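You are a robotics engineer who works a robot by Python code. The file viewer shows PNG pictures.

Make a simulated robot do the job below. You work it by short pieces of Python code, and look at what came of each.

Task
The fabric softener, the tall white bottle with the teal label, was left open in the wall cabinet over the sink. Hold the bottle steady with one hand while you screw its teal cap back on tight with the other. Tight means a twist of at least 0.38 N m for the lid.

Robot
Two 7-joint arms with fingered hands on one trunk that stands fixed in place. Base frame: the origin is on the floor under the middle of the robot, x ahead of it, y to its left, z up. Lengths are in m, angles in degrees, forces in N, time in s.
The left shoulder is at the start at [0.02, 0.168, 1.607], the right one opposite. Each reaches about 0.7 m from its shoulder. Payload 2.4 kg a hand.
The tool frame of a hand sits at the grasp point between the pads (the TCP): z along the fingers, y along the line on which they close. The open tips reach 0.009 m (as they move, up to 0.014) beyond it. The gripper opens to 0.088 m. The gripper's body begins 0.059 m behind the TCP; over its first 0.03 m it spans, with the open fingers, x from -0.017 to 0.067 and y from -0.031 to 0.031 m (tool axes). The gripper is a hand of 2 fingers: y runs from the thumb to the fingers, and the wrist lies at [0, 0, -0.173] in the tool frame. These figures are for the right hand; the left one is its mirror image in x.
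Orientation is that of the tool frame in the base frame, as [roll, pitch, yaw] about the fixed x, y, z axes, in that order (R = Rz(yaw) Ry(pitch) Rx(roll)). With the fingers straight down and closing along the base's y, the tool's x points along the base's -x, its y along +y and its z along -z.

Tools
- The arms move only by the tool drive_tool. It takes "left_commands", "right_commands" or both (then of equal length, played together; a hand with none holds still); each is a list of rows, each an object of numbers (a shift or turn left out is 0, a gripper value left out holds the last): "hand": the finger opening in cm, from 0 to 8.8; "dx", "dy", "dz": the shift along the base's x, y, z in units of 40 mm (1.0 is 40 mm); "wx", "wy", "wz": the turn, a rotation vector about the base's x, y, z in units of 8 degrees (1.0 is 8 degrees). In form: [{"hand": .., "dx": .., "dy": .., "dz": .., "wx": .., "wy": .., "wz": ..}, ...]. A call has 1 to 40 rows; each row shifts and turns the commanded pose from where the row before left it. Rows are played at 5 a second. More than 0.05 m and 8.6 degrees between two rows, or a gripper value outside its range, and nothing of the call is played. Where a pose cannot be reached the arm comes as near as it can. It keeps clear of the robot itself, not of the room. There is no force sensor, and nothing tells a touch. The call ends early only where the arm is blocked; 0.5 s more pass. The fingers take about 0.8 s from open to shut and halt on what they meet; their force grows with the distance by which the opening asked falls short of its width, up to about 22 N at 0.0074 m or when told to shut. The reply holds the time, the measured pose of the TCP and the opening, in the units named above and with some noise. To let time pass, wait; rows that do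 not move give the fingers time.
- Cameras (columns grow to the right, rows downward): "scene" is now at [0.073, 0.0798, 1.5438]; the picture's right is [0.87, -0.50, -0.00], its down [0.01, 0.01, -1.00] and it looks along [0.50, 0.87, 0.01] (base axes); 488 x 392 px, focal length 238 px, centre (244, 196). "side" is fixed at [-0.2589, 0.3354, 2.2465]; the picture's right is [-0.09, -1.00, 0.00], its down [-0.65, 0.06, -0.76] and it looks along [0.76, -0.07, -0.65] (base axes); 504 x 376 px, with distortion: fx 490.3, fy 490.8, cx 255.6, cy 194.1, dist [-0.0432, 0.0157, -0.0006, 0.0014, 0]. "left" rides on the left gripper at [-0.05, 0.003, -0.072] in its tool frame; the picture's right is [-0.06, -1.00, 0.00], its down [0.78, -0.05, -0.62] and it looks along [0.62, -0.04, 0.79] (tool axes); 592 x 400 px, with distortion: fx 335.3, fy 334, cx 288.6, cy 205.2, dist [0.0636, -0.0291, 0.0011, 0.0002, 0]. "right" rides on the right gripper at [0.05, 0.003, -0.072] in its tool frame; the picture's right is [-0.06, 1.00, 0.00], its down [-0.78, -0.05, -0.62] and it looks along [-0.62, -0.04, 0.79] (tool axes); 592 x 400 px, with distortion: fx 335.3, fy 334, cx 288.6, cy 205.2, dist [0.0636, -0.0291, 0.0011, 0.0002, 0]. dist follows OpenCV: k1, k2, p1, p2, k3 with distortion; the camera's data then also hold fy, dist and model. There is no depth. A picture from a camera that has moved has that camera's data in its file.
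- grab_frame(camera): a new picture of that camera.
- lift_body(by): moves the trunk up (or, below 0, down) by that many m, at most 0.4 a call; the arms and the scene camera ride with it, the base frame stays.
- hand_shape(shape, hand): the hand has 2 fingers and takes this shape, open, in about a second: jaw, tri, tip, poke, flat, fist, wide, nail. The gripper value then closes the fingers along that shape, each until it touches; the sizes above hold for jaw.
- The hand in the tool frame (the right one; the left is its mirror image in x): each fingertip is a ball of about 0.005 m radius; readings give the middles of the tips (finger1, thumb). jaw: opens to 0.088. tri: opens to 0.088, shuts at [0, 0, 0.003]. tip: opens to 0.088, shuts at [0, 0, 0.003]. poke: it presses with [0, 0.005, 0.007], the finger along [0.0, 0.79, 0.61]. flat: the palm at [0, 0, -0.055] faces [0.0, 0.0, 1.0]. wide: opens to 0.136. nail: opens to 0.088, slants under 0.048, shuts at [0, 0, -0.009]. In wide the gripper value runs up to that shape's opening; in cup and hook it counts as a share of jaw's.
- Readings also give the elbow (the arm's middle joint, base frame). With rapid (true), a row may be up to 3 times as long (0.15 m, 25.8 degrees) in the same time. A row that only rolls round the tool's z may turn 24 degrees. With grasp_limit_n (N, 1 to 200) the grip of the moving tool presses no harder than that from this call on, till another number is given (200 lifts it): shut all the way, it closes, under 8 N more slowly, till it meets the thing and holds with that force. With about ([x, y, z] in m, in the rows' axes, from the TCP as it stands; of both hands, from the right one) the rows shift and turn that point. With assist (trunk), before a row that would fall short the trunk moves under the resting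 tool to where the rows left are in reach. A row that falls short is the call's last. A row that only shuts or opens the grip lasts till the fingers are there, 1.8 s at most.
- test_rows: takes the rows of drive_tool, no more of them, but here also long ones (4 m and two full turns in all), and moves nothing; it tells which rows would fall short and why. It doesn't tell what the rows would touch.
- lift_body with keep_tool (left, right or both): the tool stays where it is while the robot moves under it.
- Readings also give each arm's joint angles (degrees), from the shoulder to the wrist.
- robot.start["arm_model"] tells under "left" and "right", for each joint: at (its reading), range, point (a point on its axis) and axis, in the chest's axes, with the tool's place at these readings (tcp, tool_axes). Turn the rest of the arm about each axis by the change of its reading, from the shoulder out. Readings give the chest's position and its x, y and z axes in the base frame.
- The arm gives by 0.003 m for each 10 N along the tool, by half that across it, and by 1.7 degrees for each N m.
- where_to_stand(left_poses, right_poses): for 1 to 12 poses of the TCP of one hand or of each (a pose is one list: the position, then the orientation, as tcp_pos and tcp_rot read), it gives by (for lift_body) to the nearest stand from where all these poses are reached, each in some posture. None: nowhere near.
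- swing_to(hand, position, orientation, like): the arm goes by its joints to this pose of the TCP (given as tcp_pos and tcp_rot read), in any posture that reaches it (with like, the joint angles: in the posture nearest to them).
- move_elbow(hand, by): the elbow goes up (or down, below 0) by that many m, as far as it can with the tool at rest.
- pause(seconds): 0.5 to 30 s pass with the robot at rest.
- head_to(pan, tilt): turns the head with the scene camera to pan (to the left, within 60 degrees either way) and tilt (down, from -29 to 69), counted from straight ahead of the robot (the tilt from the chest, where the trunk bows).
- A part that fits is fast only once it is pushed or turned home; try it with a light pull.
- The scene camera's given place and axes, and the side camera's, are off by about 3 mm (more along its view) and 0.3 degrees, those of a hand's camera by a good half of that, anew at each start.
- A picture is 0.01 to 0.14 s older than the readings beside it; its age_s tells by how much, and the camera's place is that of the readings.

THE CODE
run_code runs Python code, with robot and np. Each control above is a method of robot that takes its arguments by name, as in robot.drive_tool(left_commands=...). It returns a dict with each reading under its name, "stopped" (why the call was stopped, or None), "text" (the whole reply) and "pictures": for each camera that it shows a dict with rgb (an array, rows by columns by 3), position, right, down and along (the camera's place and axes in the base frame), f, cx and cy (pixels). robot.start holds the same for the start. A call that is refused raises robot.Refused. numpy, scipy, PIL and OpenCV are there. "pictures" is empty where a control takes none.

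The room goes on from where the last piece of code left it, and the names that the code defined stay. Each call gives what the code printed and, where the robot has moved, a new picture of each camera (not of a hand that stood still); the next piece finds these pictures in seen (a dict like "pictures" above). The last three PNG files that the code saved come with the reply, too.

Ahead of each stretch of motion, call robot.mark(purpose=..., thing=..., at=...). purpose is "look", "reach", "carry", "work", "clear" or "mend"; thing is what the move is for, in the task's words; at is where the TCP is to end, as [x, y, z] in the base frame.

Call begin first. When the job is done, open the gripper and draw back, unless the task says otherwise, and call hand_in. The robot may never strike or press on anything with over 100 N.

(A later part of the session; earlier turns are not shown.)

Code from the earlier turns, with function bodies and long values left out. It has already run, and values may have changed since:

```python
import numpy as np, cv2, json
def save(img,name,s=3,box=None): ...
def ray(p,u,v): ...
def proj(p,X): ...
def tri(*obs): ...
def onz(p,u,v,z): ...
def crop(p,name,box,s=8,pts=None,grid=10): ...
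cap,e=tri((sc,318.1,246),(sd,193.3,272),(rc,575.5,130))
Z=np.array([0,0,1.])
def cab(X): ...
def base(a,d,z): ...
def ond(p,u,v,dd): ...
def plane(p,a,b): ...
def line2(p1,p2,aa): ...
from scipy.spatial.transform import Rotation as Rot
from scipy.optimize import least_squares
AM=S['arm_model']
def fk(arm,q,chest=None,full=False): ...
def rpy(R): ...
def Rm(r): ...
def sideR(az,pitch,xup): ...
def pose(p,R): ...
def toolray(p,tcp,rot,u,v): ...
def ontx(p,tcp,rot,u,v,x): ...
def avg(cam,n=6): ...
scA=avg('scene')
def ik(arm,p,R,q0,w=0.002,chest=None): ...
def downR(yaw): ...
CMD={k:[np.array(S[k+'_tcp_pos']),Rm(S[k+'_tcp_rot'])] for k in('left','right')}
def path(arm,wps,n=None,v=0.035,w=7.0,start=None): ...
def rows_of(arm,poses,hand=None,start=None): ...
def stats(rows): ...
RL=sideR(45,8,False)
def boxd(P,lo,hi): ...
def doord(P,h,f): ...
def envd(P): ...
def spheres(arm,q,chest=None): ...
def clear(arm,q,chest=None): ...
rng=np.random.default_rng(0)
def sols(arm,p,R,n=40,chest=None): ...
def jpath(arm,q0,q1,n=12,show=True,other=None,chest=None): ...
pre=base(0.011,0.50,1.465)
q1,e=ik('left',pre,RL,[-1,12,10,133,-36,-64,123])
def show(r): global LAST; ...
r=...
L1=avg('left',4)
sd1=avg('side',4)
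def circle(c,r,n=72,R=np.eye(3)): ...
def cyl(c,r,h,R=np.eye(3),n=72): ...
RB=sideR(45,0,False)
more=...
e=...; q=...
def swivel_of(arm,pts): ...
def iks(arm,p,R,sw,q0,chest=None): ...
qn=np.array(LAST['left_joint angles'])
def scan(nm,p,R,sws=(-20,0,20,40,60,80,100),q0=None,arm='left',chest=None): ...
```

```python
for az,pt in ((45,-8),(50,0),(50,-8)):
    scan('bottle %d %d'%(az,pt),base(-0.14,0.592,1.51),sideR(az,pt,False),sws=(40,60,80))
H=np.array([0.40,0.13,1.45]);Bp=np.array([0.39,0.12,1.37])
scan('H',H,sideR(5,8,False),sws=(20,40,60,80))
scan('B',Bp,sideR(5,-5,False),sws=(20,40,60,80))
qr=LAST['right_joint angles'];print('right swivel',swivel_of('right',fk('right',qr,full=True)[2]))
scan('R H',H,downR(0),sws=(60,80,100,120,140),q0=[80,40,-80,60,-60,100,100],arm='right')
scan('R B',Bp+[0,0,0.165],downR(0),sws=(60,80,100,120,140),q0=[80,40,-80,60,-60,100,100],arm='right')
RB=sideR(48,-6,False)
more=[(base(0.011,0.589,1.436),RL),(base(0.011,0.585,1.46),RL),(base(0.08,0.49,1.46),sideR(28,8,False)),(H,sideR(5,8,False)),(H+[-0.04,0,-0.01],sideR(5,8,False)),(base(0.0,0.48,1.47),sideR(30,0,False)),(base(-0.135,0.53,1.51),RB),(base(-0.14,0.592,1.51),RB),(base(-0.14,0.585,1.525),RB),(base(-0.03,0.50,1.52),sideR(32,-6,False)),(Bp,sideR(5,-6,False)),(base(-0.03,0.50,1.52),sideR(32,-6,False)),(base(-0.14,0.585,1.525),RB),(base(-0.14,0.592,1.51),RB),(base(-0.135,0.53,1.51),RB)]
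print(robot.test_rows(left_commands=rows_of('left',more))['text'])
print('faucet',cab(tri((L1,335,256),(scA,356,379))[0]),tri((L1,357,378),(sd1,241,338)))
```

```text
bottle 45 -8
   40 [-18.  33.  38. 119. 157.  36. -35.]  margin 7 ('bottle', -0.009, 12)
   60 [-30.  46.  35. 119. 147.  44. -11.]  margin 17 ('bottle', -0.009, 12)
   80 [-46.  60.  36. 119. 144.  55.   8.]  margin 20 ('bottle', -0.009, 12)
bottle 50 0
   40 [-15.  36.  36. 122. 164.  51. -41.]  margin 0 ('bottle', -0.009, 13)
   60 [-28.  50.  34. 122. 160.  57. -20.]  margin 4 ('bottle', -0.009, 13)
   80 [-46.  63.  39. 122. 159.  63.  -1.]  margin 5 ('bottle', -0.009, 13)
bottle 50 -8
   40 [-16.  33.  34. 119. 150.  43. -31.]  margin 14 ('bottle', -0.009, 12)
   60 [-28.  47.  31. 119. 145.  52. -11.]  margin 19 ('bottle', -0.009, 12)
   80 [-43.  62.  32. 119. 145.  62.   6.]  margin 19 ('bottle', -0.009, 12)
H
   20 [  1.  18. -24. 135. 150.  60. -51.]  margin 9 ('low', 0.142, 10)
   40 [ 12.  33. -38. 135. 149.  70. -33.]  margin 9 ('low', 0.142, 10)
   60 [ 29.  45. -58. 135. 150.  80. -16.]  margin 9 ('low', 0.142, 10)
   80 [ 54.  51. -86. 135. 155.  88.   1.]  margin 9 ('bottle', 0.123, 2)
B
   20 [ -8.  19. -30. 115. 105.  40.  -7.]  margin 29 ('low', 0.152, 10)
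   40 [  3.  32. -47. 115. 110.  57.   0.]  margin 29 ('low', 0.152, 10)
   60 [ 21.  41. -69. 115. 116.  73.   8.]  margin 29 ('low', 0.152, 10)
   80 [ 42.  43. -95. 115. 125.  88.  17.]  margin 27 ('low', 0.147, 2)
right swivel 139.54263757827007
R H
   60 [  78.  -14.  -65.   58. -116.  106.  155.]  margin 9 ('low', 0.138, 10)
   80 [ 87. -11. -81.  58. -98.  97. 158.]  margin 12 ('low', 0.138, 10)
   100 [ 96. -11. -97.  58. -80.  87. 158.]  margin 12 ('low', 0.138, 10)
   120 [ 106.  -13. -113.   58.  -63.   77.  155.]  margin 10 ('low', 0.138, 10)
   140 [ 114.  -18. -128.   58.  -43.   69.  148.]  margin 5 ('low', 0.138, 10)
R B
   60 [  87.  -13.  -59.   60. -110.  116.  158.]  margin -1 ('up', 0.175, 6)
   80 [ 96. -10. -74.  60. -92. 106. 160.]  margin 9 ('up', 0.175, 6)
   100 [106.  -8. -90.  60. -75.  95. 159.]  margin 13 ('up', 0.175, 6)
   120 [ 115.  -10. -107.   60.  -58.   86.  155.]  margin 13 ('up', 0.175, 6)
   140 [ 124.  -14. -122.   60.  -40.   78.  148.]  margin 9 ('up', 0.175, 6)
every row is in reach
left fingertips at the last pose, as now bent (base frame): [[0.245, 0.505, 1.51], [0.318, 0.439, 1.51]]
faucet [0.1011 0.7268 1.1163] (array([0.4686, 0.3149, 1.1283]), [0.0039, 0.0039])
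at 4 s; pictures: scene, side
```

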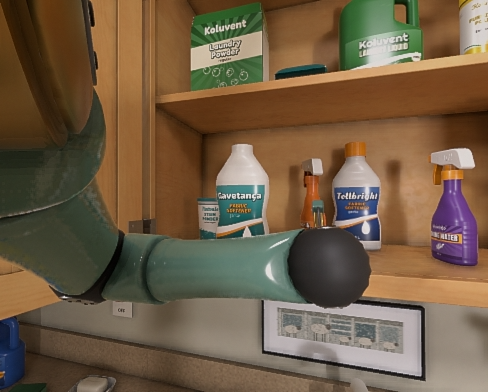

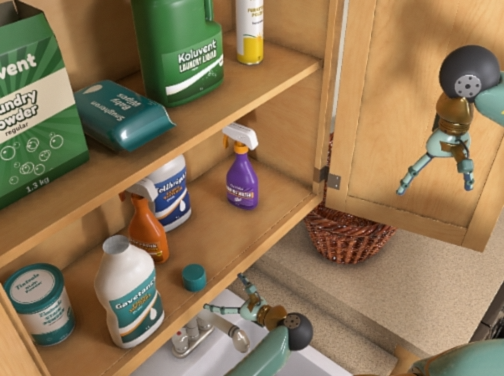

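```python
from scipy.spatial import ConvexHull
from scipy import ndimage as ndi
def tealscore(p):
    im=p['rgb'].astype(float);return (im[...,1]+im[...,2]-2*im[...,0])/(im.sum(2)+30)
def contour(p,seed,thr=0.0,s=4,score=None):
    sc_=tealscore(p) if score is None else score
    big=cv2.resize(sc_.astype(np.float32),None,fx=s,fy=s,interpolation=cv2.INTER_LINEAR)>thr
    lab,n=ndi.label(big);m=ndi.binary_fill_holes(lab==lab[int(seed[1]*s),int(seed[0]*s)])
    c=max(cv2.findContours(m.astype(np.uint8),cv2.RETR_EXTERNAL,cv2.CHAIN_APPROX_NONE)[0],key=len)[:,0,:]
    return (c[::3]+0.5)/s
def hulld(uv,pts):
    h=ConvexHull(uv);return (pts@h.equations[:,:2].T+h.equations[:,2]).max(1)
def capmodel(c,r,h,R=np.eye(3),b=0.0012):
    c=np.array(c);z=R[:,2]
    return np.vstack([circle(c,r-b,72,R),circle(c-b*z,r,72,R),circle(c-(h-0.0005)*z,r,72,R),circle(c-h*z,r-0.0005,72,R)])
cL=contour(L1,(290,120),-0.08);cS=contour(sd1,(194,276),-0.1);cC=contour(scA,(318,256),-0.1)
def f(x): return hulld(proj(L1,capmodel(x[:3],x[3],x[4])),cL)
for rr in (0.024,0.0245,0.025):
    r=least_squares(lambda x:f(np.r_[x[:3],rr,x[3]]),np.r_[cap,0.036],x_scale=0.001,loss='soft_l1');print(rr,cab(r.x[:3]),r.x[3],'bottom',r.x[2]-r.x[3],np.std(r.fun))
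def f2(x): return np.r_[f(x),hulld(proj(sd1,capmodel(x[:3]+[x[5],x[6],0],x[3],x[4])),cS),hulld(proj(scA,capmodel(x[:3]+[x[7],x[8],x[9]],x[3],x[4])),cC),x[5:]/0.003*5]
r=least_squares(f2,np.r_[cap,0.0245,0.036,np.zeros(5)],x_scale=0.001,loss='soft_l1');print(cab(r.x[:3]),r.x[3:])
capfit=r.x[:5]
crop(L1,'a.png',(220,30,365,180),6,pts=np.vstack([proj(L1,capmodel(capfit[:3],capfit[3],capfit[4])),]))
```

```text
0.024 [0.013  0.5879 1.4554] 0.03613711201342731 bottom 1.4192624238606208 0.31038367595290844
0.0245 [0.0131 0.5911 1.4539] 0.036869814900609484 bottom 1.4170771003476055 0.3094201864677102
0.025 [0.0132 0.5942 1.4525] 0.037603745503825635 bottom 1.4148905781525225 0.30853794416900543
[0.0129 0.5871 1.4558] [ 0.0239  0.0359 -0.0032  0.0002 -0.0005  0.0008 -0.0035]
at 4 s; pictures: a.png
```

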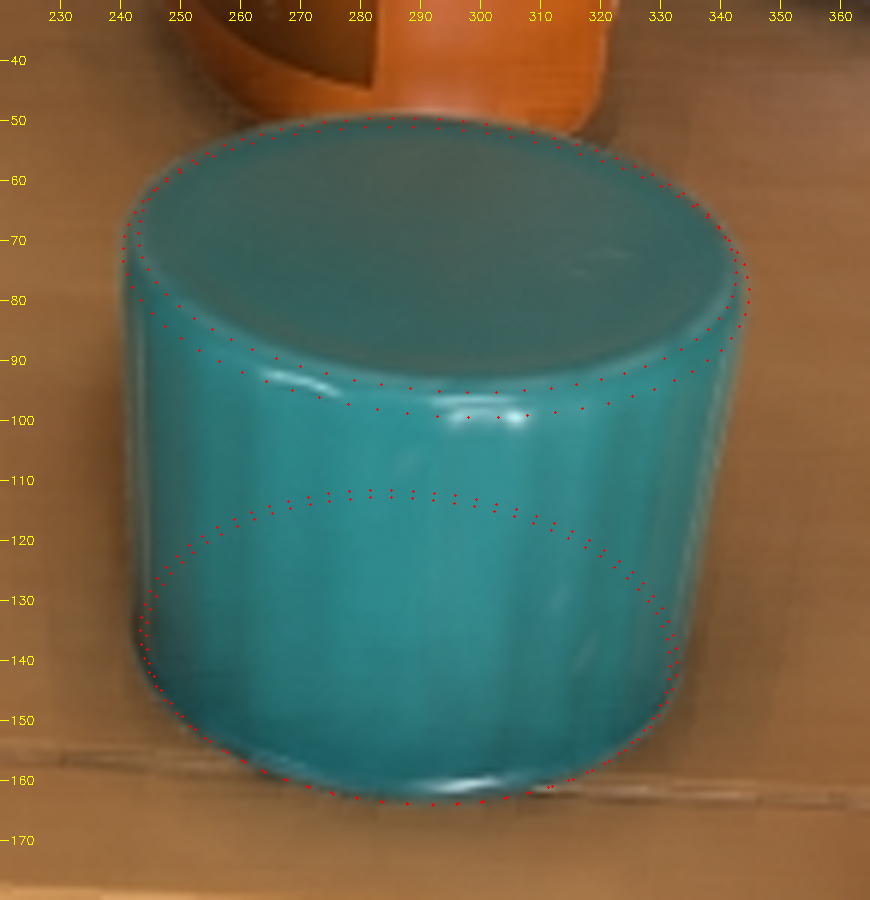

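```python
def drive(left=None,right=None,lh=None,rh=None,test=False,quiet=False,**kw):
    n=max(len(left or []),len(right or []));args={}
    for arm,ps,h in(('left',left,lh),('right',right,rh)):
        if ps is None: continue
        ps=list(ps)+[ps[-1]]*(n-len(ps))
        if h is not None and hasattr(h,'__len__'): h=list(h)+[h[-1]]*(n-len(h))
        args[arm+'_commands']=rows_of(arm,ps,h)
    if test:
        print({k:stats(v) for k,v in args.items()});print(robot.test_rows(**args)['text']);return
    r=robot.drive_tool(**args,**kw)
    for arm,ps in(('left',left),('right',right)):
        if ps is not None: CMD[arm]=[np.array(ps[-1][0]),np.array(ps[-1][1])]
    if not quiet: show(r)
    if r['stopped'] or 'short' in r['text']: print(r['text'])
    return r
g=base(0.013,0.590,1.437)
robot.mark(purpose='reach',thing='teal cap',at=[float(x) for x in g])
ps=path('left',[(base(0.013,0.555,1.443),RL),(g,RL)],v=0.022)
r=drive(left=ps,lh=np.linspace(8.6,6.8,len(ps)))
print(len(ps),r['left_fingertips'])
L2=avg('left',3)
crop(L2,'a.png',(0,0,592,400),2,pts=proj(L2,capmodel(base(0.013,0.589,1.455),0.0242,0.0365)),grid=50)
```

```text
t 6.3 stopped None
left cab [0.0126 0.5897 1.4387] err mm [-0.5  0.1  1.7] rot err [-0.   0.   0.1] w 0.0675 [13.1, 60.0, -25.9, 111.7, 157.6, 77.1, -3.5]
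right cab [0.1463 0.2029 1.8063] err mm [ 0.3 -0.4  0.1] rot err [-0.1 -0.   0. ] w 0.088 [155.8, 2.4, -102.8, 59.1, -26.7, 114.9, 154.0]
chest [0.0046, 0.0016, 1.6064]
7 [[-0.0001, 0.0393, 0.0038], [0.0004, -0.0406, 0.003]]
at 6 s; pictures: scene, left, side, a.png
```

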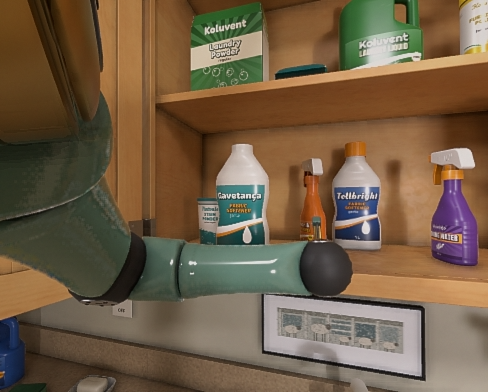

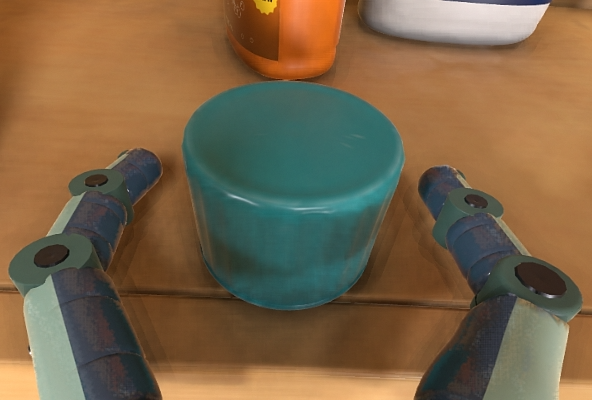

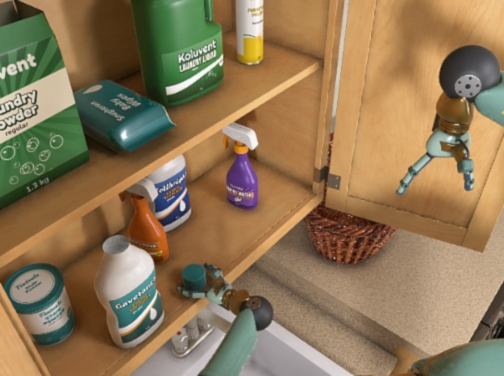

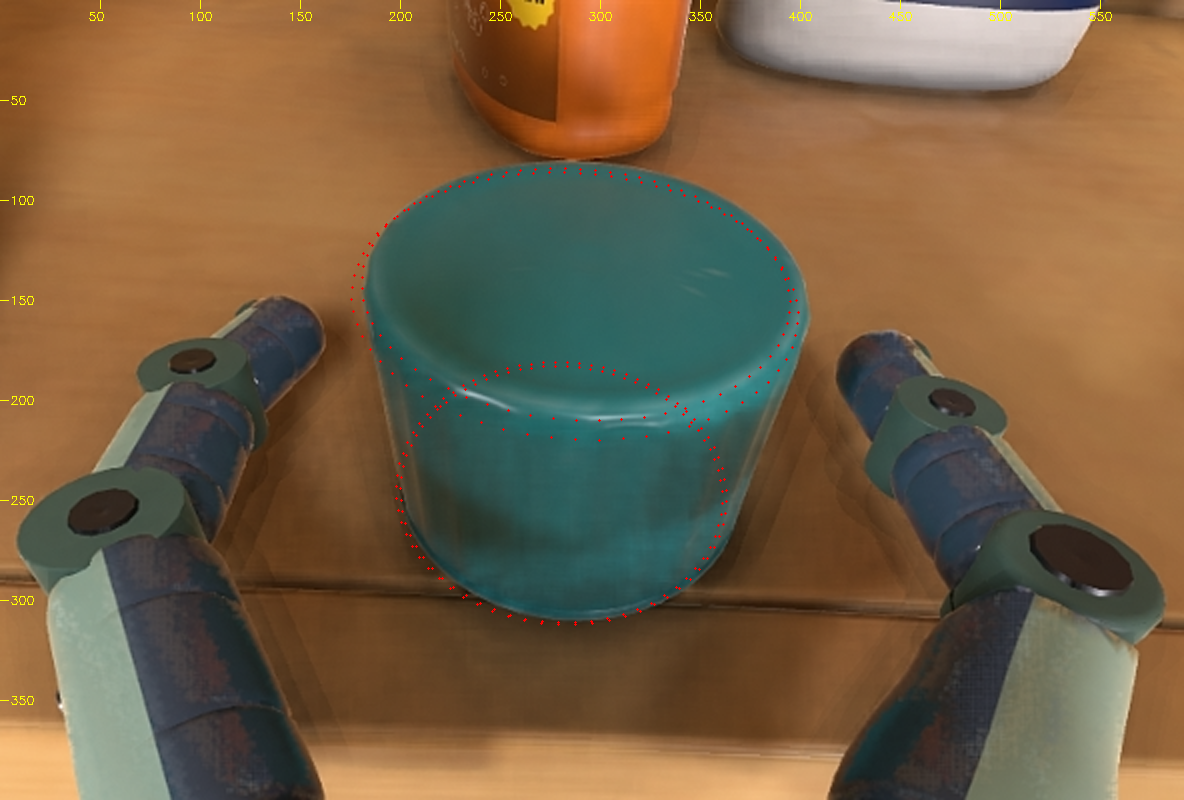

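```python
cL2=contour(L2,(290,150),-0.08)
def f3(x): return np.r_[hulld(proj(L1,capmodel(x[:3],x[3],x[4],b=x[5])),cL),hulld(proj(L2,capmodel(x[:3],x[3],x[4],b=x[5])),cL2)]
r=least_squares(f3,np.r_[capfit,0.0012],x_scale=0.001,loss='soft_l1');print(cab(r.x[:3]),r.x[3:],np.std(r.fun))
capfit=r.x.copy()
fr=robot.grab_frame(camera='left');print(fr['text'][:400])
Rl=Rm(LAST['left_tcp_rot']);print('cap mid in tool',Rl.T@(capfit[:3]-[0,0,capfit[4]/2]-np.array(LAST['left_tcp_pos'])))
print(cab(L2['position']),cab(np.array(LAST['left_tcp_pos'])+Rl@np.array([-0.05,0.003,-0.072])))
```

```text
[0.0142 0.5898 1.455 ] [0.0242 0.0374 0.0006] 2.3123807055537577
taken
cap mid in tool [ 0.0023 -0.0017  0.0004]
[0.011  0.5263 1.4976] [0.0097 0.5254 1.4982]
at 6 s; pictures: none, as the robot has not moved
```

```python
r=drive(left=[tuple(CMD['left'])],lh=0,grasp_limit_n=14)
print(r['left_fingertips'])
H=np.array([0.40,0.13,1.45]);RH=sideR(5,8,False)
psL=path('left',[(base(0.016,0.582,1.460),RL),(base(0.085,0.49,1.465),sideR(27,8,False)),(H,RH)],n=16)
psR=path('right',[(np.array([0.345,0.085,1.68]),downR(45)),(H+[0,0,0.075],downR(95))],n=17)
drive(left=psL,right=psR,test=True)
ql=LAST['left_joint angles'];qr=LAST['right_joint angles']
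for i in range(17):
    ql,e1=ik('left',*psL[min(i,15)],ql);qr,e2=ik('right',*psR[i],qr)
    P,ra=spheres('left',ql);P2,r2=spheres('right',qr)
    print(ql.round(0),qr.round(0),round(e1+e2,1),clear('left',ql),clear('right',qr),round(float((np.linalg.norm(P[:,None]-P2[None],axis=2)-ra[:,None]-r2[None]).min()),3))
```

```text
t 8.2 stopped None
left cab [0.0127 0.5897 1.4386] err mm [-0.5 -0.   1.6] rot err [-0.06  0.08  0.1 ] w 0.041 [13.1, 60.0, -25.9, 111.8, 157.5, 77.1, -3.5]
right cab [0.1464 0.2031 1.8063] err mm [ 0.5 -0.3  0.1] rot err [-0.1 -0.   0. ] w 0.088 [155.8, 2.4, -102.8, 59.1, -26.7, 114.9, 154.0]
chest [0.0047, 0.0016, 1.6064]
[[-0.0005, 0.0247, 0.0026], [-0.0003, -0.0278, 0.0034]]
{'left_commands': (17, np.float64(0.02560415961831202), np.float64(3.41352)), 'right_commands': (17, np.float64(0.025209424329801743), np.float64(6.50696))}
every row is in reach
left fingertips at the last pose, as now bent (base frame): [[0.401, 0.154, 1.45], [0.405, 0.102, 1.45]]
right fingertips at the last pose, as now bent (base frame): [[0.349, 0.123, 1.52], [0.447, 0.132, 1.522]]
[ 13.  60. -26. 112. 158.  77.  -4.] [ 155.    1. -103.   58.  -27.  115.  152.] 0.0 ('low', 0.017, 11) ('rd', 0.309, 2) 0.291
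[ 14.  61. -25. 114. 160.  79.  -6.] [ 153.    1. -102.   58.  -29.  113.  148.] 0.0 ('low', 0.032, 11) ('rd', 0.302, 2) 0.285
[ 13.  62. -25. 117. 161.  79.  -6.] [ 150.    0. -102.   59.  -32.  111.  142.] 0.0 ('low', 0.036, 11) ('rd', 0.291, 2) 0.279
[ 12.  63. -25. 121. 161.  79.  -6.] [ 146.   -0. -102.   59.  -35.  109.  135.] 0.0 ('low', 0.038, 11) ('up', 0.28, 6) 0.258
[ 12.  62. -27. 125. 160.  79.  -7.] [ 143.   -1. -102.   60.  -37.  107.  128.] 0.0 ('low', 0.039, 10) ('up', 0.265, 6) 0.232
[ 13.  61. -28. 128. 159.  80.  -9.] [ 140.   -2. -102.   60.  -40.  105.  122.] 0.0 ('low', 0.044, 10) ('up', 0.251, 6) 0.207
[ 13.  59. -30. 130. 157.  80. -11.] [ 137.   -3. -102.   60.  -42.  103.  115.] 0.0 ('low', 0.053, 10) ('up', 0.238, 6) 0.184
[ 14.  57. -32. 132. 156.  80. -12.] [ 134.   -4. -102.   60.  -45.  101.  109.] 0.0 ('low', 0.063, 10) ('up', 0.226, 6) 0.163
[ 15.  55. -35. 134. 155.  80. -14.] [ 131.   -5. -102.   59.  -47.   99.  103.] 0.0 ('low', 0.074, 10) ('up', 0.215, 6) 0.144
[ 16.  53. -37. 135. 154.  80. -16.] [ 129.   -6. -102.   59.  -49.   97.   96.] 0.0 ('low', 0.085, 10) ('up', 0.204, 6) 0.123
[ 17.  50. -39. 136. 153.  79. -18.] [ 126.   -7. -102.   58.  -51.   95.   90.] 0.0 ('low', 0.097, 10) ('up', 0.194, 6) 0.096
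[ 18.  48. -42. 136. 152.  79. -19.] [ 123.   -8. -103.   58.  -54.   94.   83.] 0.0 ('low', 0.108, 10) ('up', 0.184, 6) 0.071
[ 19.  45. -44. 136. 151.  78. -21.] [ 120.  -10. -103.   57.  -56.   92.   77.] 0.0 ('low', 0.12, 10) ('up', 0.175, 6) 0.046
[ 20.  43. -47. 135. 150.  77. -22.] [ 117.  -11. -104.   55.  -58.   90.   70.] 0.0 ('low', 0.132, 10) ('up', 0.169, 6) 0.025
[ 20.  41. -48. 135. 149.  76. -23.] [ 114.  -12. -105.   54.  -60.   89.   63.] 0.0 ('low', 0.139, 10) ('up', 0.164, 6) 0.007
[ 20.  41. -48. 135. 149.  75. -23.] [ 112.  -13. -105.   53.  -61.   88.   59.] 0.0 ('low', 0.142, 10) ('up', 0.164, 6) -0.001
[ 20.  41. -48. 135. 149.  75. -23.] [ 112.  -13. -105.   53.  -61.   88.   58.] 0.0 ('low', 0.142, 10) ('up', 0.164, 6) -0.003
at 8 s; pictures: scene, left, side
```

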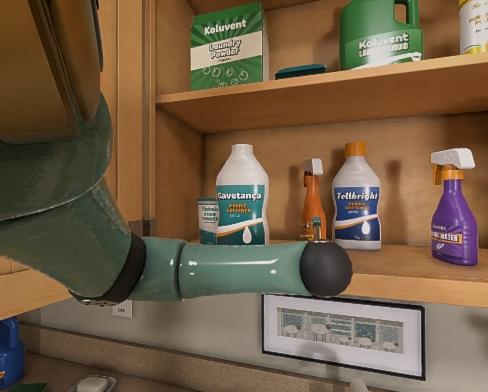

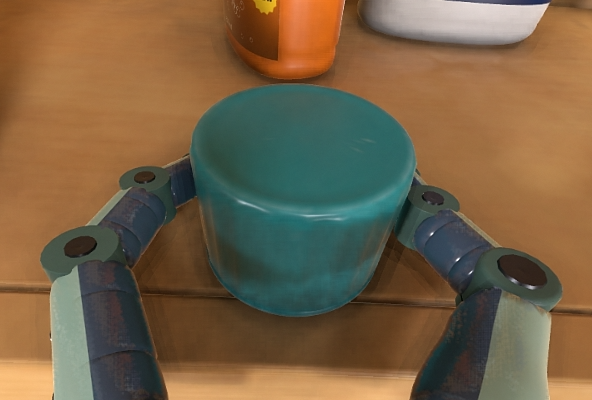

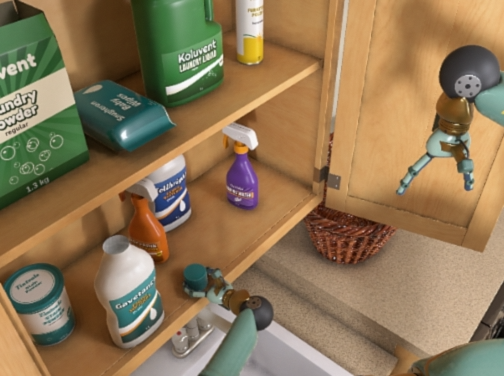

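```python
L3=seen['left']
for nm,p,pts in (('0.0675',L2,[(96,180),(476,201),(51,255),(541,279),(9,270),(582,300),(69,185),(503,207)]),('0.041',L3,[(144,177),(432,197),(80,245),(522,270),(41,260),(562,290)])):
    print(nm,[ontx(p,LAST['left_tcp_pos'],LAST['left_tcp_rot'],u,v,-0.008)[1:].round(4) for u,v in pts])
L3=avg('left',3)
def capscore(p):
    im=p['rgb'].astype(float);s=im.sum(2)+30
    return np.minimum((im[...,1]-im[...,0])/s+0.02,(im[...,1]-im[...,2])/s+0.035)
def fitcap(p,c0,R0,seed,free_tilt=True,rad=0.0242,h=0.037,mask=None):
    c=contour(p,seed,-0.06)
    if mask is not None: c=c[mask(c)]
    def mk(x): return Rot.from_rotvec([x[3],x[4],0]).as_matrix()@R0
    def f(x):
        R=mk(x);return np.r_[hulld(proj(p,capmodel(x[:3]+R[:,2]*h/2,rad,h,R,b=0.001)),c),x[3:5]*(1 if free_tilt else 1e4)]
    r=least_squares(f,np.r_[c0,0,0],x_scale=[.001]*3+[.02]*2,loss='cauchy',f_scale=1.0)
    return r.x[:3],mk(r.x),np.median(np.abs(r.fun)),c
m=lambda c:(c[:,1]<160)|(c[:,1]>255)&(abs(c[:,0]-297)<90)
c_,R_,e,cc=fitcap(L3,capfit[:3]-[0,0,0.0185],np.eye(3),(295,150),mask=m)
Rl=Rm(LAST['left_tcp_rot']);capL=Rl.T@(c_-np.array(LAST['left_tcp_pos']));print(capL,R_[:,2],e)
crop(L3,'a.png',(100,50,500,350),3,pts=proj(L3,capmodel(c_+R_[:,2]*.0185,.0242,.037,R_)),grid=50)
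crop(avg('side',4),'b.png',(165,250,285,345),9)
```

```text
0.0675 [array([ 0.0389, -0.0129]), array([-0.0406, -0.0135]), array([ 0.0365, -0.0337]), array([-0.0419, -0.0343]), array([ 0.0406, -0.0369]), array([-0.0459, -0.0381]), array([ 0.043, -0.015]), array([-0.0455, -0.0151])]
0.041 [array([ 0.0299, -0.0111]), array([-0.0315, -0.013 ]), array([ 0.0331, -0.0315]), array([-0.0397, -0.0327]), array([ 0.0372, -0.0349]), array([-0.0439, -0.0365])]
[ 0.0017 -0.0037 -0.0017] [0.0052 0.0096 0.9999] 0.27995715598905235
at 8 s; pictures: a.png, b.png
```

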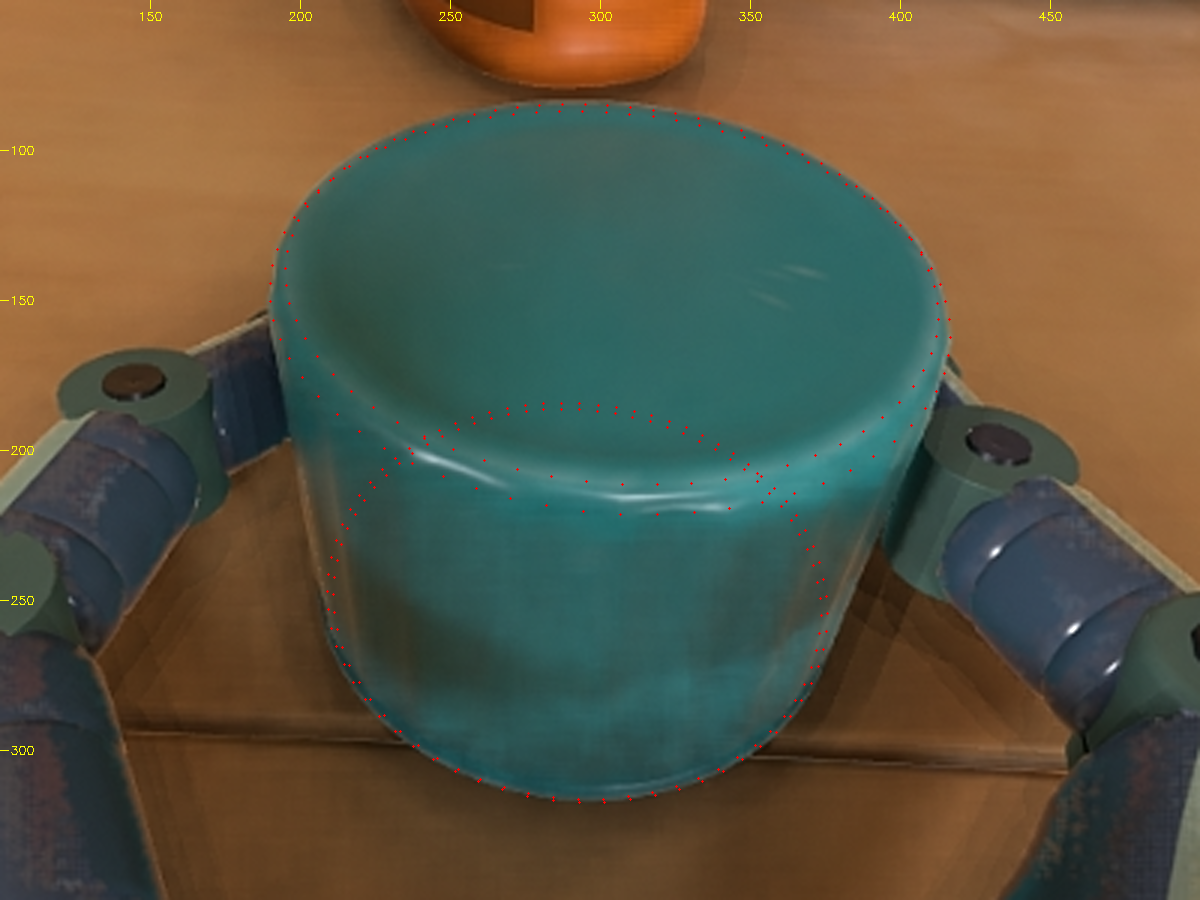

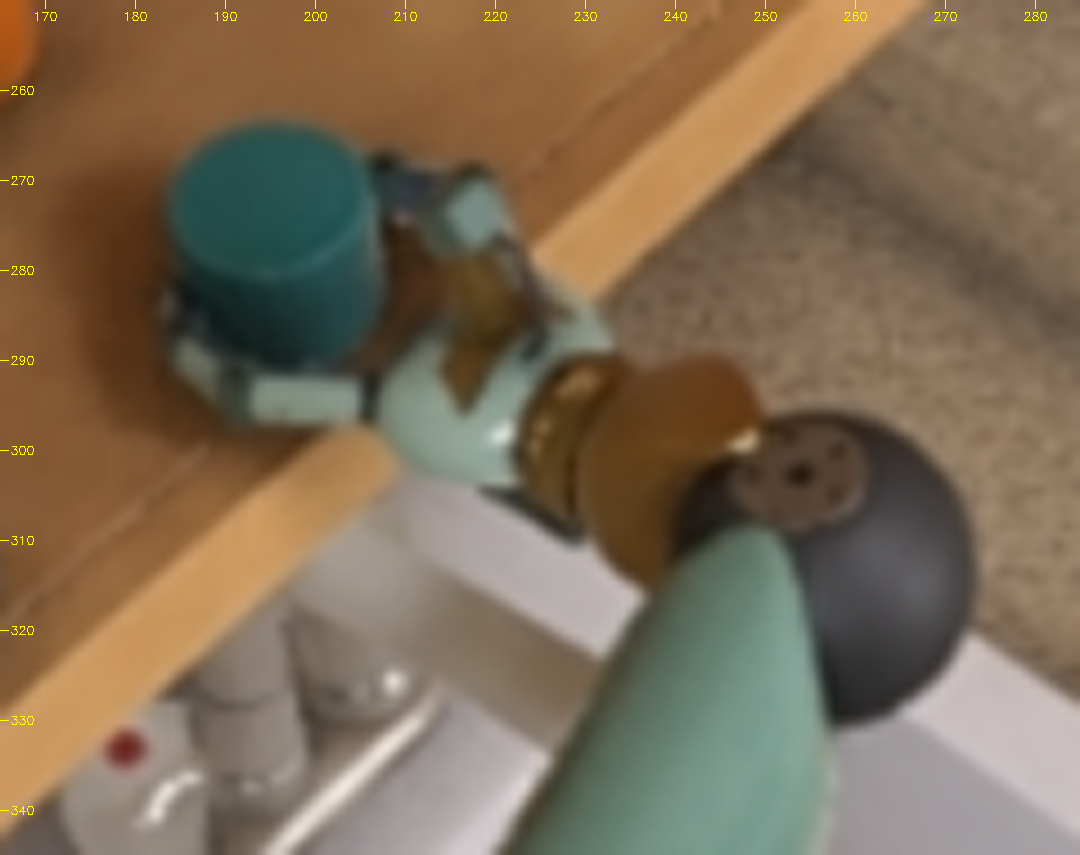

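```python
robot.mark(purpose='carry',thing='teal cap',at=[float(x) for x in H])
capH=H+RH@np.array([0.0017,-0.0017,-0.0017])
psL=path('left',[(base(0.016,0.582,1.460),RL),(base(0.085,0.49,1.465),sideR(27,8,False)),(H,RH)],n=14)
psR=path('right',[(np.array([0.345,0.08,1.68]),downR(45)),(capH+[0,0,0.06],downR(95))],n=17)
rh=np.r_[np.linspace(8.6,6.3,11),[6.3]*6]
r=drive(left=psL,right=psR,rh=rh)
print(r['left_fingertips'],r['right_fingertips'])
robot.mark(purpose='look',thing='teal cap',at=[float(x) for x in H])
r=robot.head_to(pan=28,tilt=8);show(r)
```

```text
t 12.7 stopped None
left cab [0.1902 0.3759 1.4487] err mm [ 0.3  1.3 -1.3] rot err [ 0.23  0.12 -0.02] w 0.0409 [20.1, 40.7, -48.5, 135.3, 149.0, 76.1, -23.4]
right cab [0.1925 0.3684 1.51  ] err mm [-1.6 -3.7  1.4] rot err [ 0.51 -0.06 -0.1 ] w 0.0626 [110.5, -9.4, -104.0, 60.7, -63.8, 85.1, 61.6]
chest [0.0045, 0.0026, 1.6066]
[[-0.0005, 0.0247, 0.0026], [-0.0003, -0.0278, 0.0034]] [[0.0002, 0.0374, 0.0036], [0.0004, -0.0367, 0.0027]]
t 14.1 stopped None
left cab [0.1899 0.3761 1.4486] err mm [ 0.2  1.7 -1.4] rot err [0.24 0.12 0.18] w 0.0409 [20.1, 40.7, -48.5, 135.4, 149.0, 76.1, -23.4]
right cab [0.1923 0.3686 1.51  ] err mm [-1.6 -3.4  1.4] rot err [ 0.4   0.03 -0.  ] w 0.0626 [110.5, -9.4, -104.0, 60.7, -63.8, 85.1, 61.6]
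chest [0.0045, 0.0028, 1.6066]
at 14 s; pictures: scene, right, left, side
```

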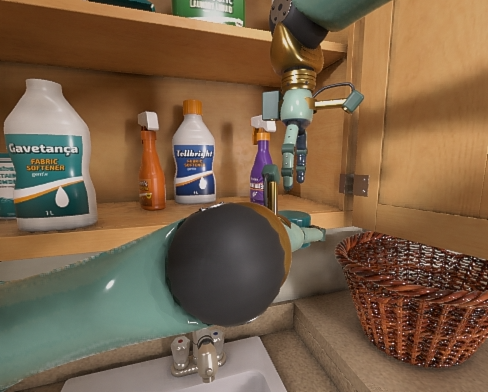

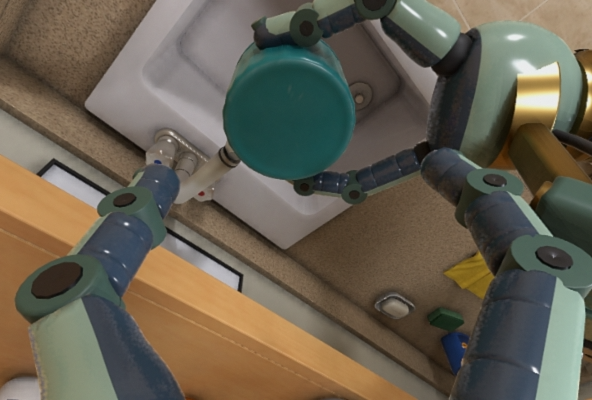

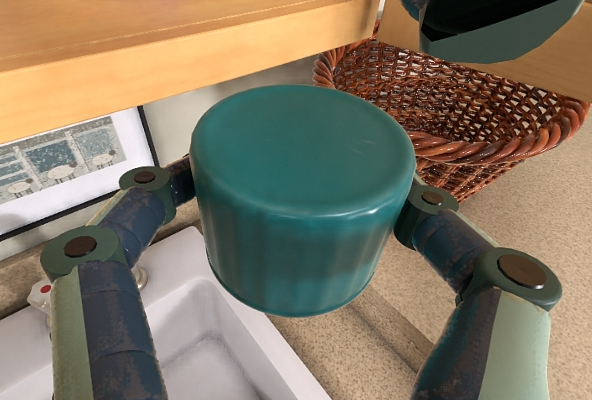

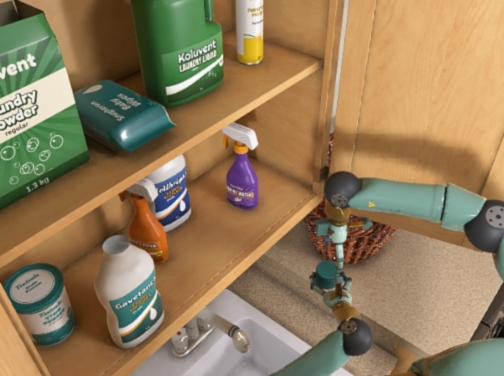

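```python
R4=avg('right',4);L4=avg('left',3);sc4=avg('scene',4);sd4=avg('side',4)
Rr=Rm(LAST['right_tcp_rot']);pr=np.array(LAST['right_tcp_pos']);Rl=Rm(LAST['left_tcp_rot']);pl=np.array(LAST['left_tcp_pos'])
cl,Rcl,e,_=fitcap(L4,pl+Rl@capL,np.eye(3),(295,150),mask=lambda c:(c[:,1]<160)&(c[:,0]<330)|(c[:,1]>255)&(abs(c[:,0]-297)<90))
print('by left',cl,Rcl[:,2],e,'in right tool',Rr.T@(cl-pr))
cr,Rcr,e,cc=fitcap(R4,cl,np.eye(3),(290,120),free_tilt=False,mask=lambda c:(c[:,1]>58)&(c[:,1]<174))
print('by right',cr,Rcr[:,2],e,'in right tool',Rr.T@(cr-pr))
crop(R4,'a.png',(180,0,592,260),3,pts=np.vstack([proj(R4,capmodel(cr+Rcr[:,2]*.0185,.0242,.037,Rcr)),proj(R4,[pr+Rr@np.array(t) for t in LAST['right_fingertips']]),proj(R4,[pl+Rl@np.array(t) for t in LAST['left_fingertips']])]),grid=50)
crop(sc4,'b.png',(230,60,380,260),6,pts=proj(sc4,[pr+Rr@np.array(t) for t in LAST['right_fingertips']]))
crop(sd4,'c.png',(290,200,390,330),9,pts=proj(sd4,[pr+Rr@np.array(t) for t in LAST['right_fingertips']]))
```

```text
by left [0.3973 0.1315 1.4493] [0.0079 0.1519 0.9884] 6.900420057540941 in right tool [-0.0063 -0.0013  0.0608]
by right [0.3895 0.077  1.526 ] [0. 0. 1.] 18.02997628713379 in right tool [ 0.0468  0.0112 -0.0163]
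at 14 s; pictures: a.png, b.png, c.png
```

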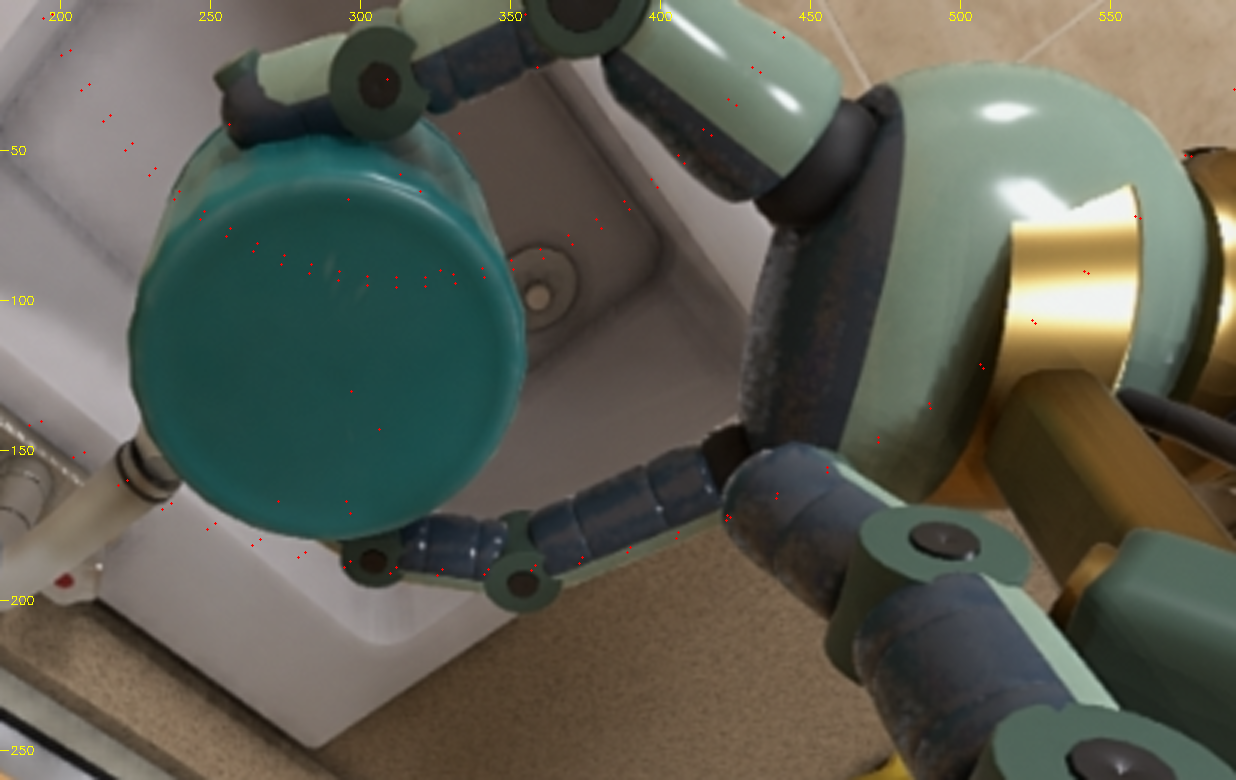

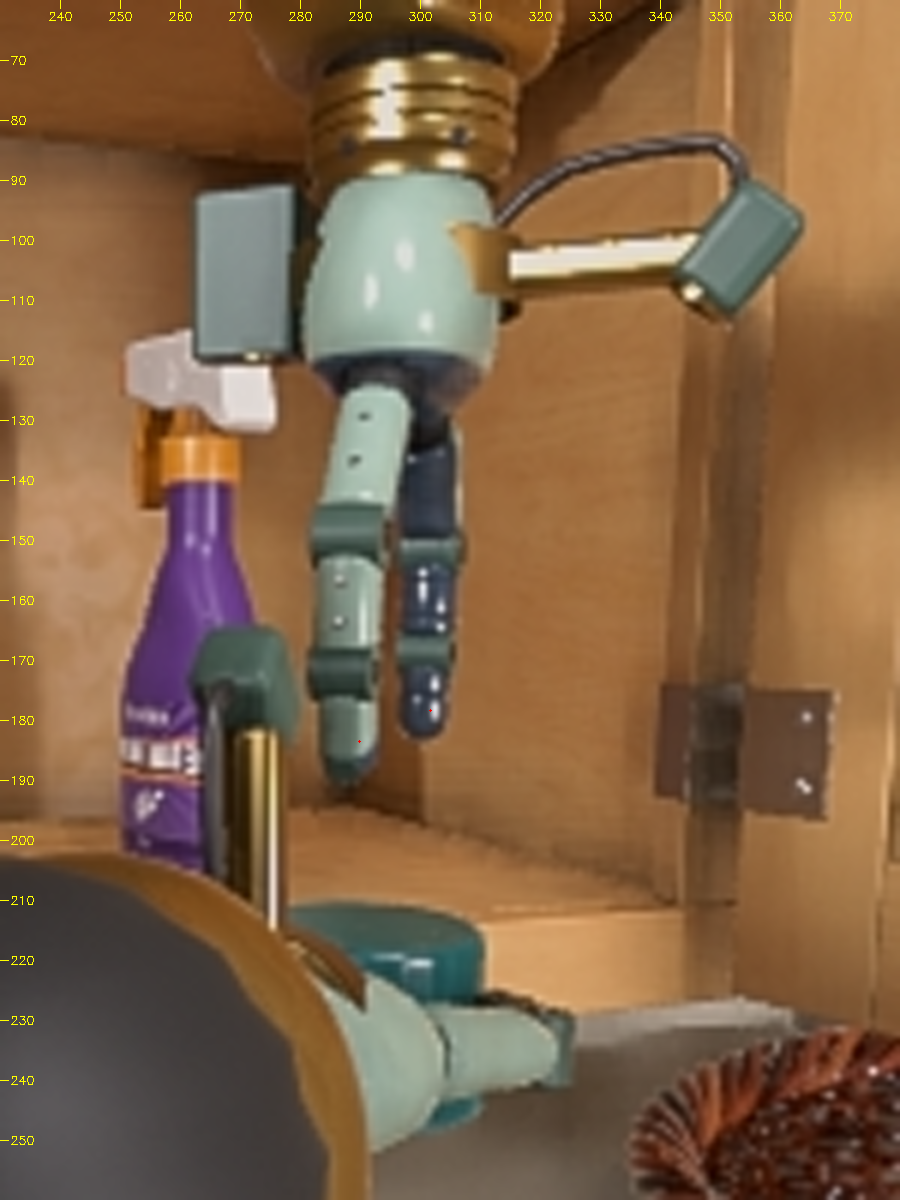

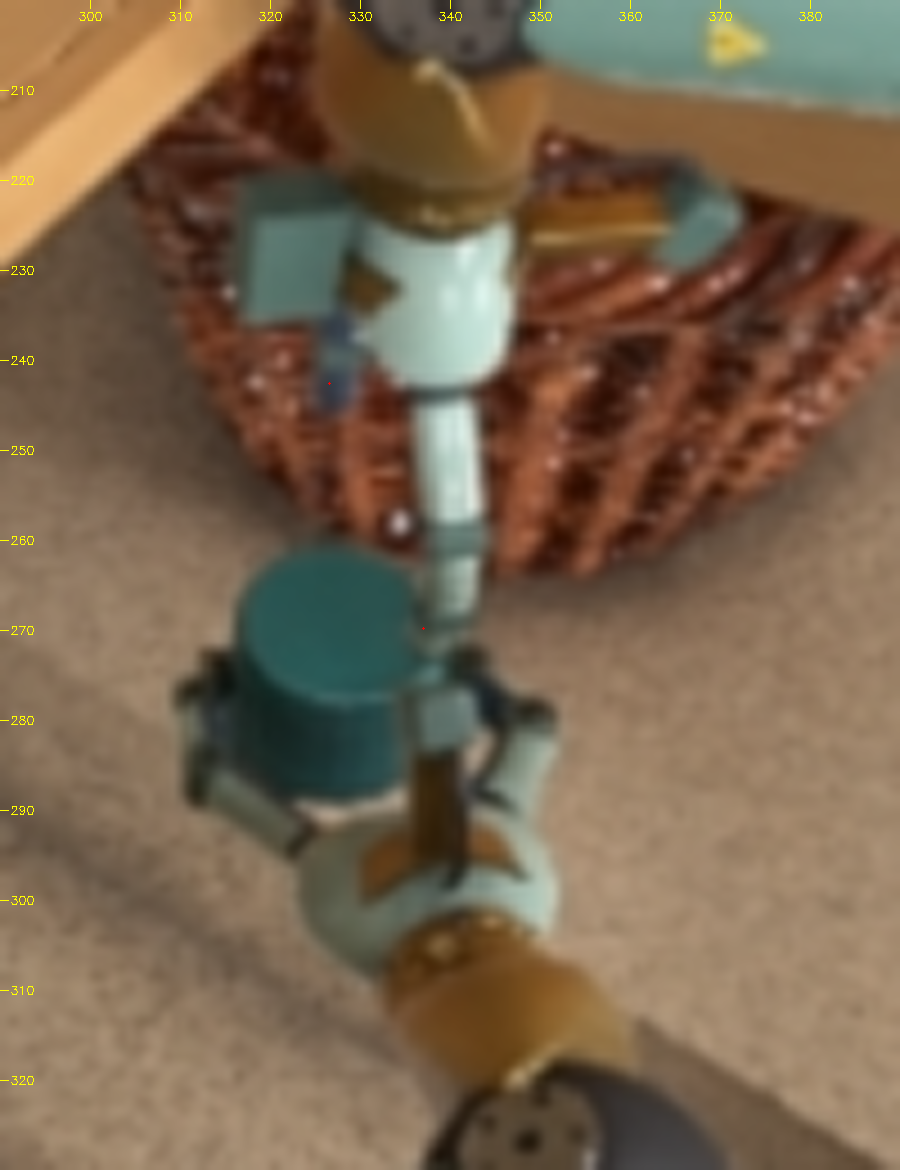

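```python
def silh(uv,n=120):
    h=ConvexHull(uv);v=uv[h.vertices];v=np.vstack([v,v[:1]]);L=np.r_[0,np.cumsum(np.linalg.norm(np.diff(v,axis=0),axis=1))]
    s=np.linspace(0,L[-1],n,endpoint=False);P=np.stack([np.interp(s,L,v[:,0]),np.interp(s,L,v[:,1])],1)
    T=np.roll(P,-1,0)-np.roll(P,1,0);T/=np.linalg.norm(T,axis=1)[:,None];Nn=np.stack([T[:,1],-T[:,0]],1)
    if ((P-P.mean(0))*Nn).sum()<0: Nn=-Nn
    return P,Nn
def edges(ch,P,Nn,k,sign=1):
    t=np.arange(-k,k+.01,.25);Q=P[:,None]+t[None,:,None]*Nn[:,None]
    v=ndi.map_coordinates(ch,[Q[...,1]-.5,Q[...,0]-.5],order=1,mode='nearest');g=sign*ndi.gaussian_filter1d(v,2.5,axis=1,order=1)
    i=g.argmax(1);return Q[np.arange(len(P)),i],g.max(1)
CR,CH=0.0242,0.037
def fitcap2(p,c0,R0,tilt=True,mask=None,ks=(12,6,3,2)):
    ch=p['rgb'][...,0].astype(float);ch=ndi.gaussian_filter(ch,0.6)
    x=np.r_[c0,0,0]
    def mk(x): return Rot.from_rotvec([x[3],x[4],0]).as_matrix()@R0
    def mod(x): R=mk(x);return proj(p,capmodel(x[:3]+R[:,2]*CH/2,CR,CH,R,b=0.001))
    for k in ks:
        P,Nn=silh(mod(x));E,g=edges(ch,P,Nn,k);ok=g>1.0
        if mask is not None: ok&=mask(E)
        E=E[ok]
        r=least_squares(lambda x:np.r_[hulld(mod(x),E),x[3:5]*(5 if tilt else 1e4)],x,x_scale=[.001]*3+[.02]*2,loss='cauchy',f_scale=max(.5,k/4));x=r.x
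    return x[:3],mk(x),float(np.median(np.abs(r.fun))),E
cl,Rcl,e,E1=fitcap2(L4,pl+Rl@capL,np.eye(3))
print('by left',cl,Rcl[:,2],e,'in left tool',Rl.T@(cl-pl),'in right tool',Rr.T@(cl-pr))
cr,Rcr,e,E2=fitcap2(R4,cl,np.eye(3),tilt=False,mask=lambda c:c[:,1]>55)
print('by right',cr,Rcr[:,2],e,'in right tool',Rr.T@(cr-pr))
def ball(c,r):
    u=rng.normal(size=(1500,3));return c+r*u/np.linalg.norm(u,axis=1)[:,None]
def tipsil(p,pos,R,tips): return np.vstack([silh(proj(p,ball(pos+R@np.array(t),0.005)),30)[0] for t in tips])
crop(R4,'a.png',(100,0,520,260),3,pts=np.vstack([proj(R4,capmodel(cr+Rcr[:,2]*.0185,.0242,.037,Rcr)),tipsil(R4,pr,Rr,LAST['right_fingertips']),tipsil(R4,pl,Rl,LAST['left_fingertips'])]),grid=50)
crop(L4,'b.png',(100,50,500,350),3,pts=proj(L4,capmodel(cl+Rcl[:,2]*.0185,.0242,.037,Rcl)),grid=50)
print(Rr.T@(R4['position']-pr),Rl.T@(L4['position']-pl))
```

```text
by left [0.3985 0.1293 1.4484] [ 0.022  -0.018   0.9996] 0.2910174777945116 in left tool [ 0.0005 -0.0023 -0.0018] in right tool [-0.004  -0.0023  0.0617]
by right [0.3939 0.1287 1.4467] [-0. -0.  1.] 0.29977619633194763 in right tool [-0.0038  0.0023  0.0633]
[ 0.0495  0.0059 -0.0703] [-0.0508  0.0032 -0.0712]
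at 14 s; pictures: a.png, b.png
```

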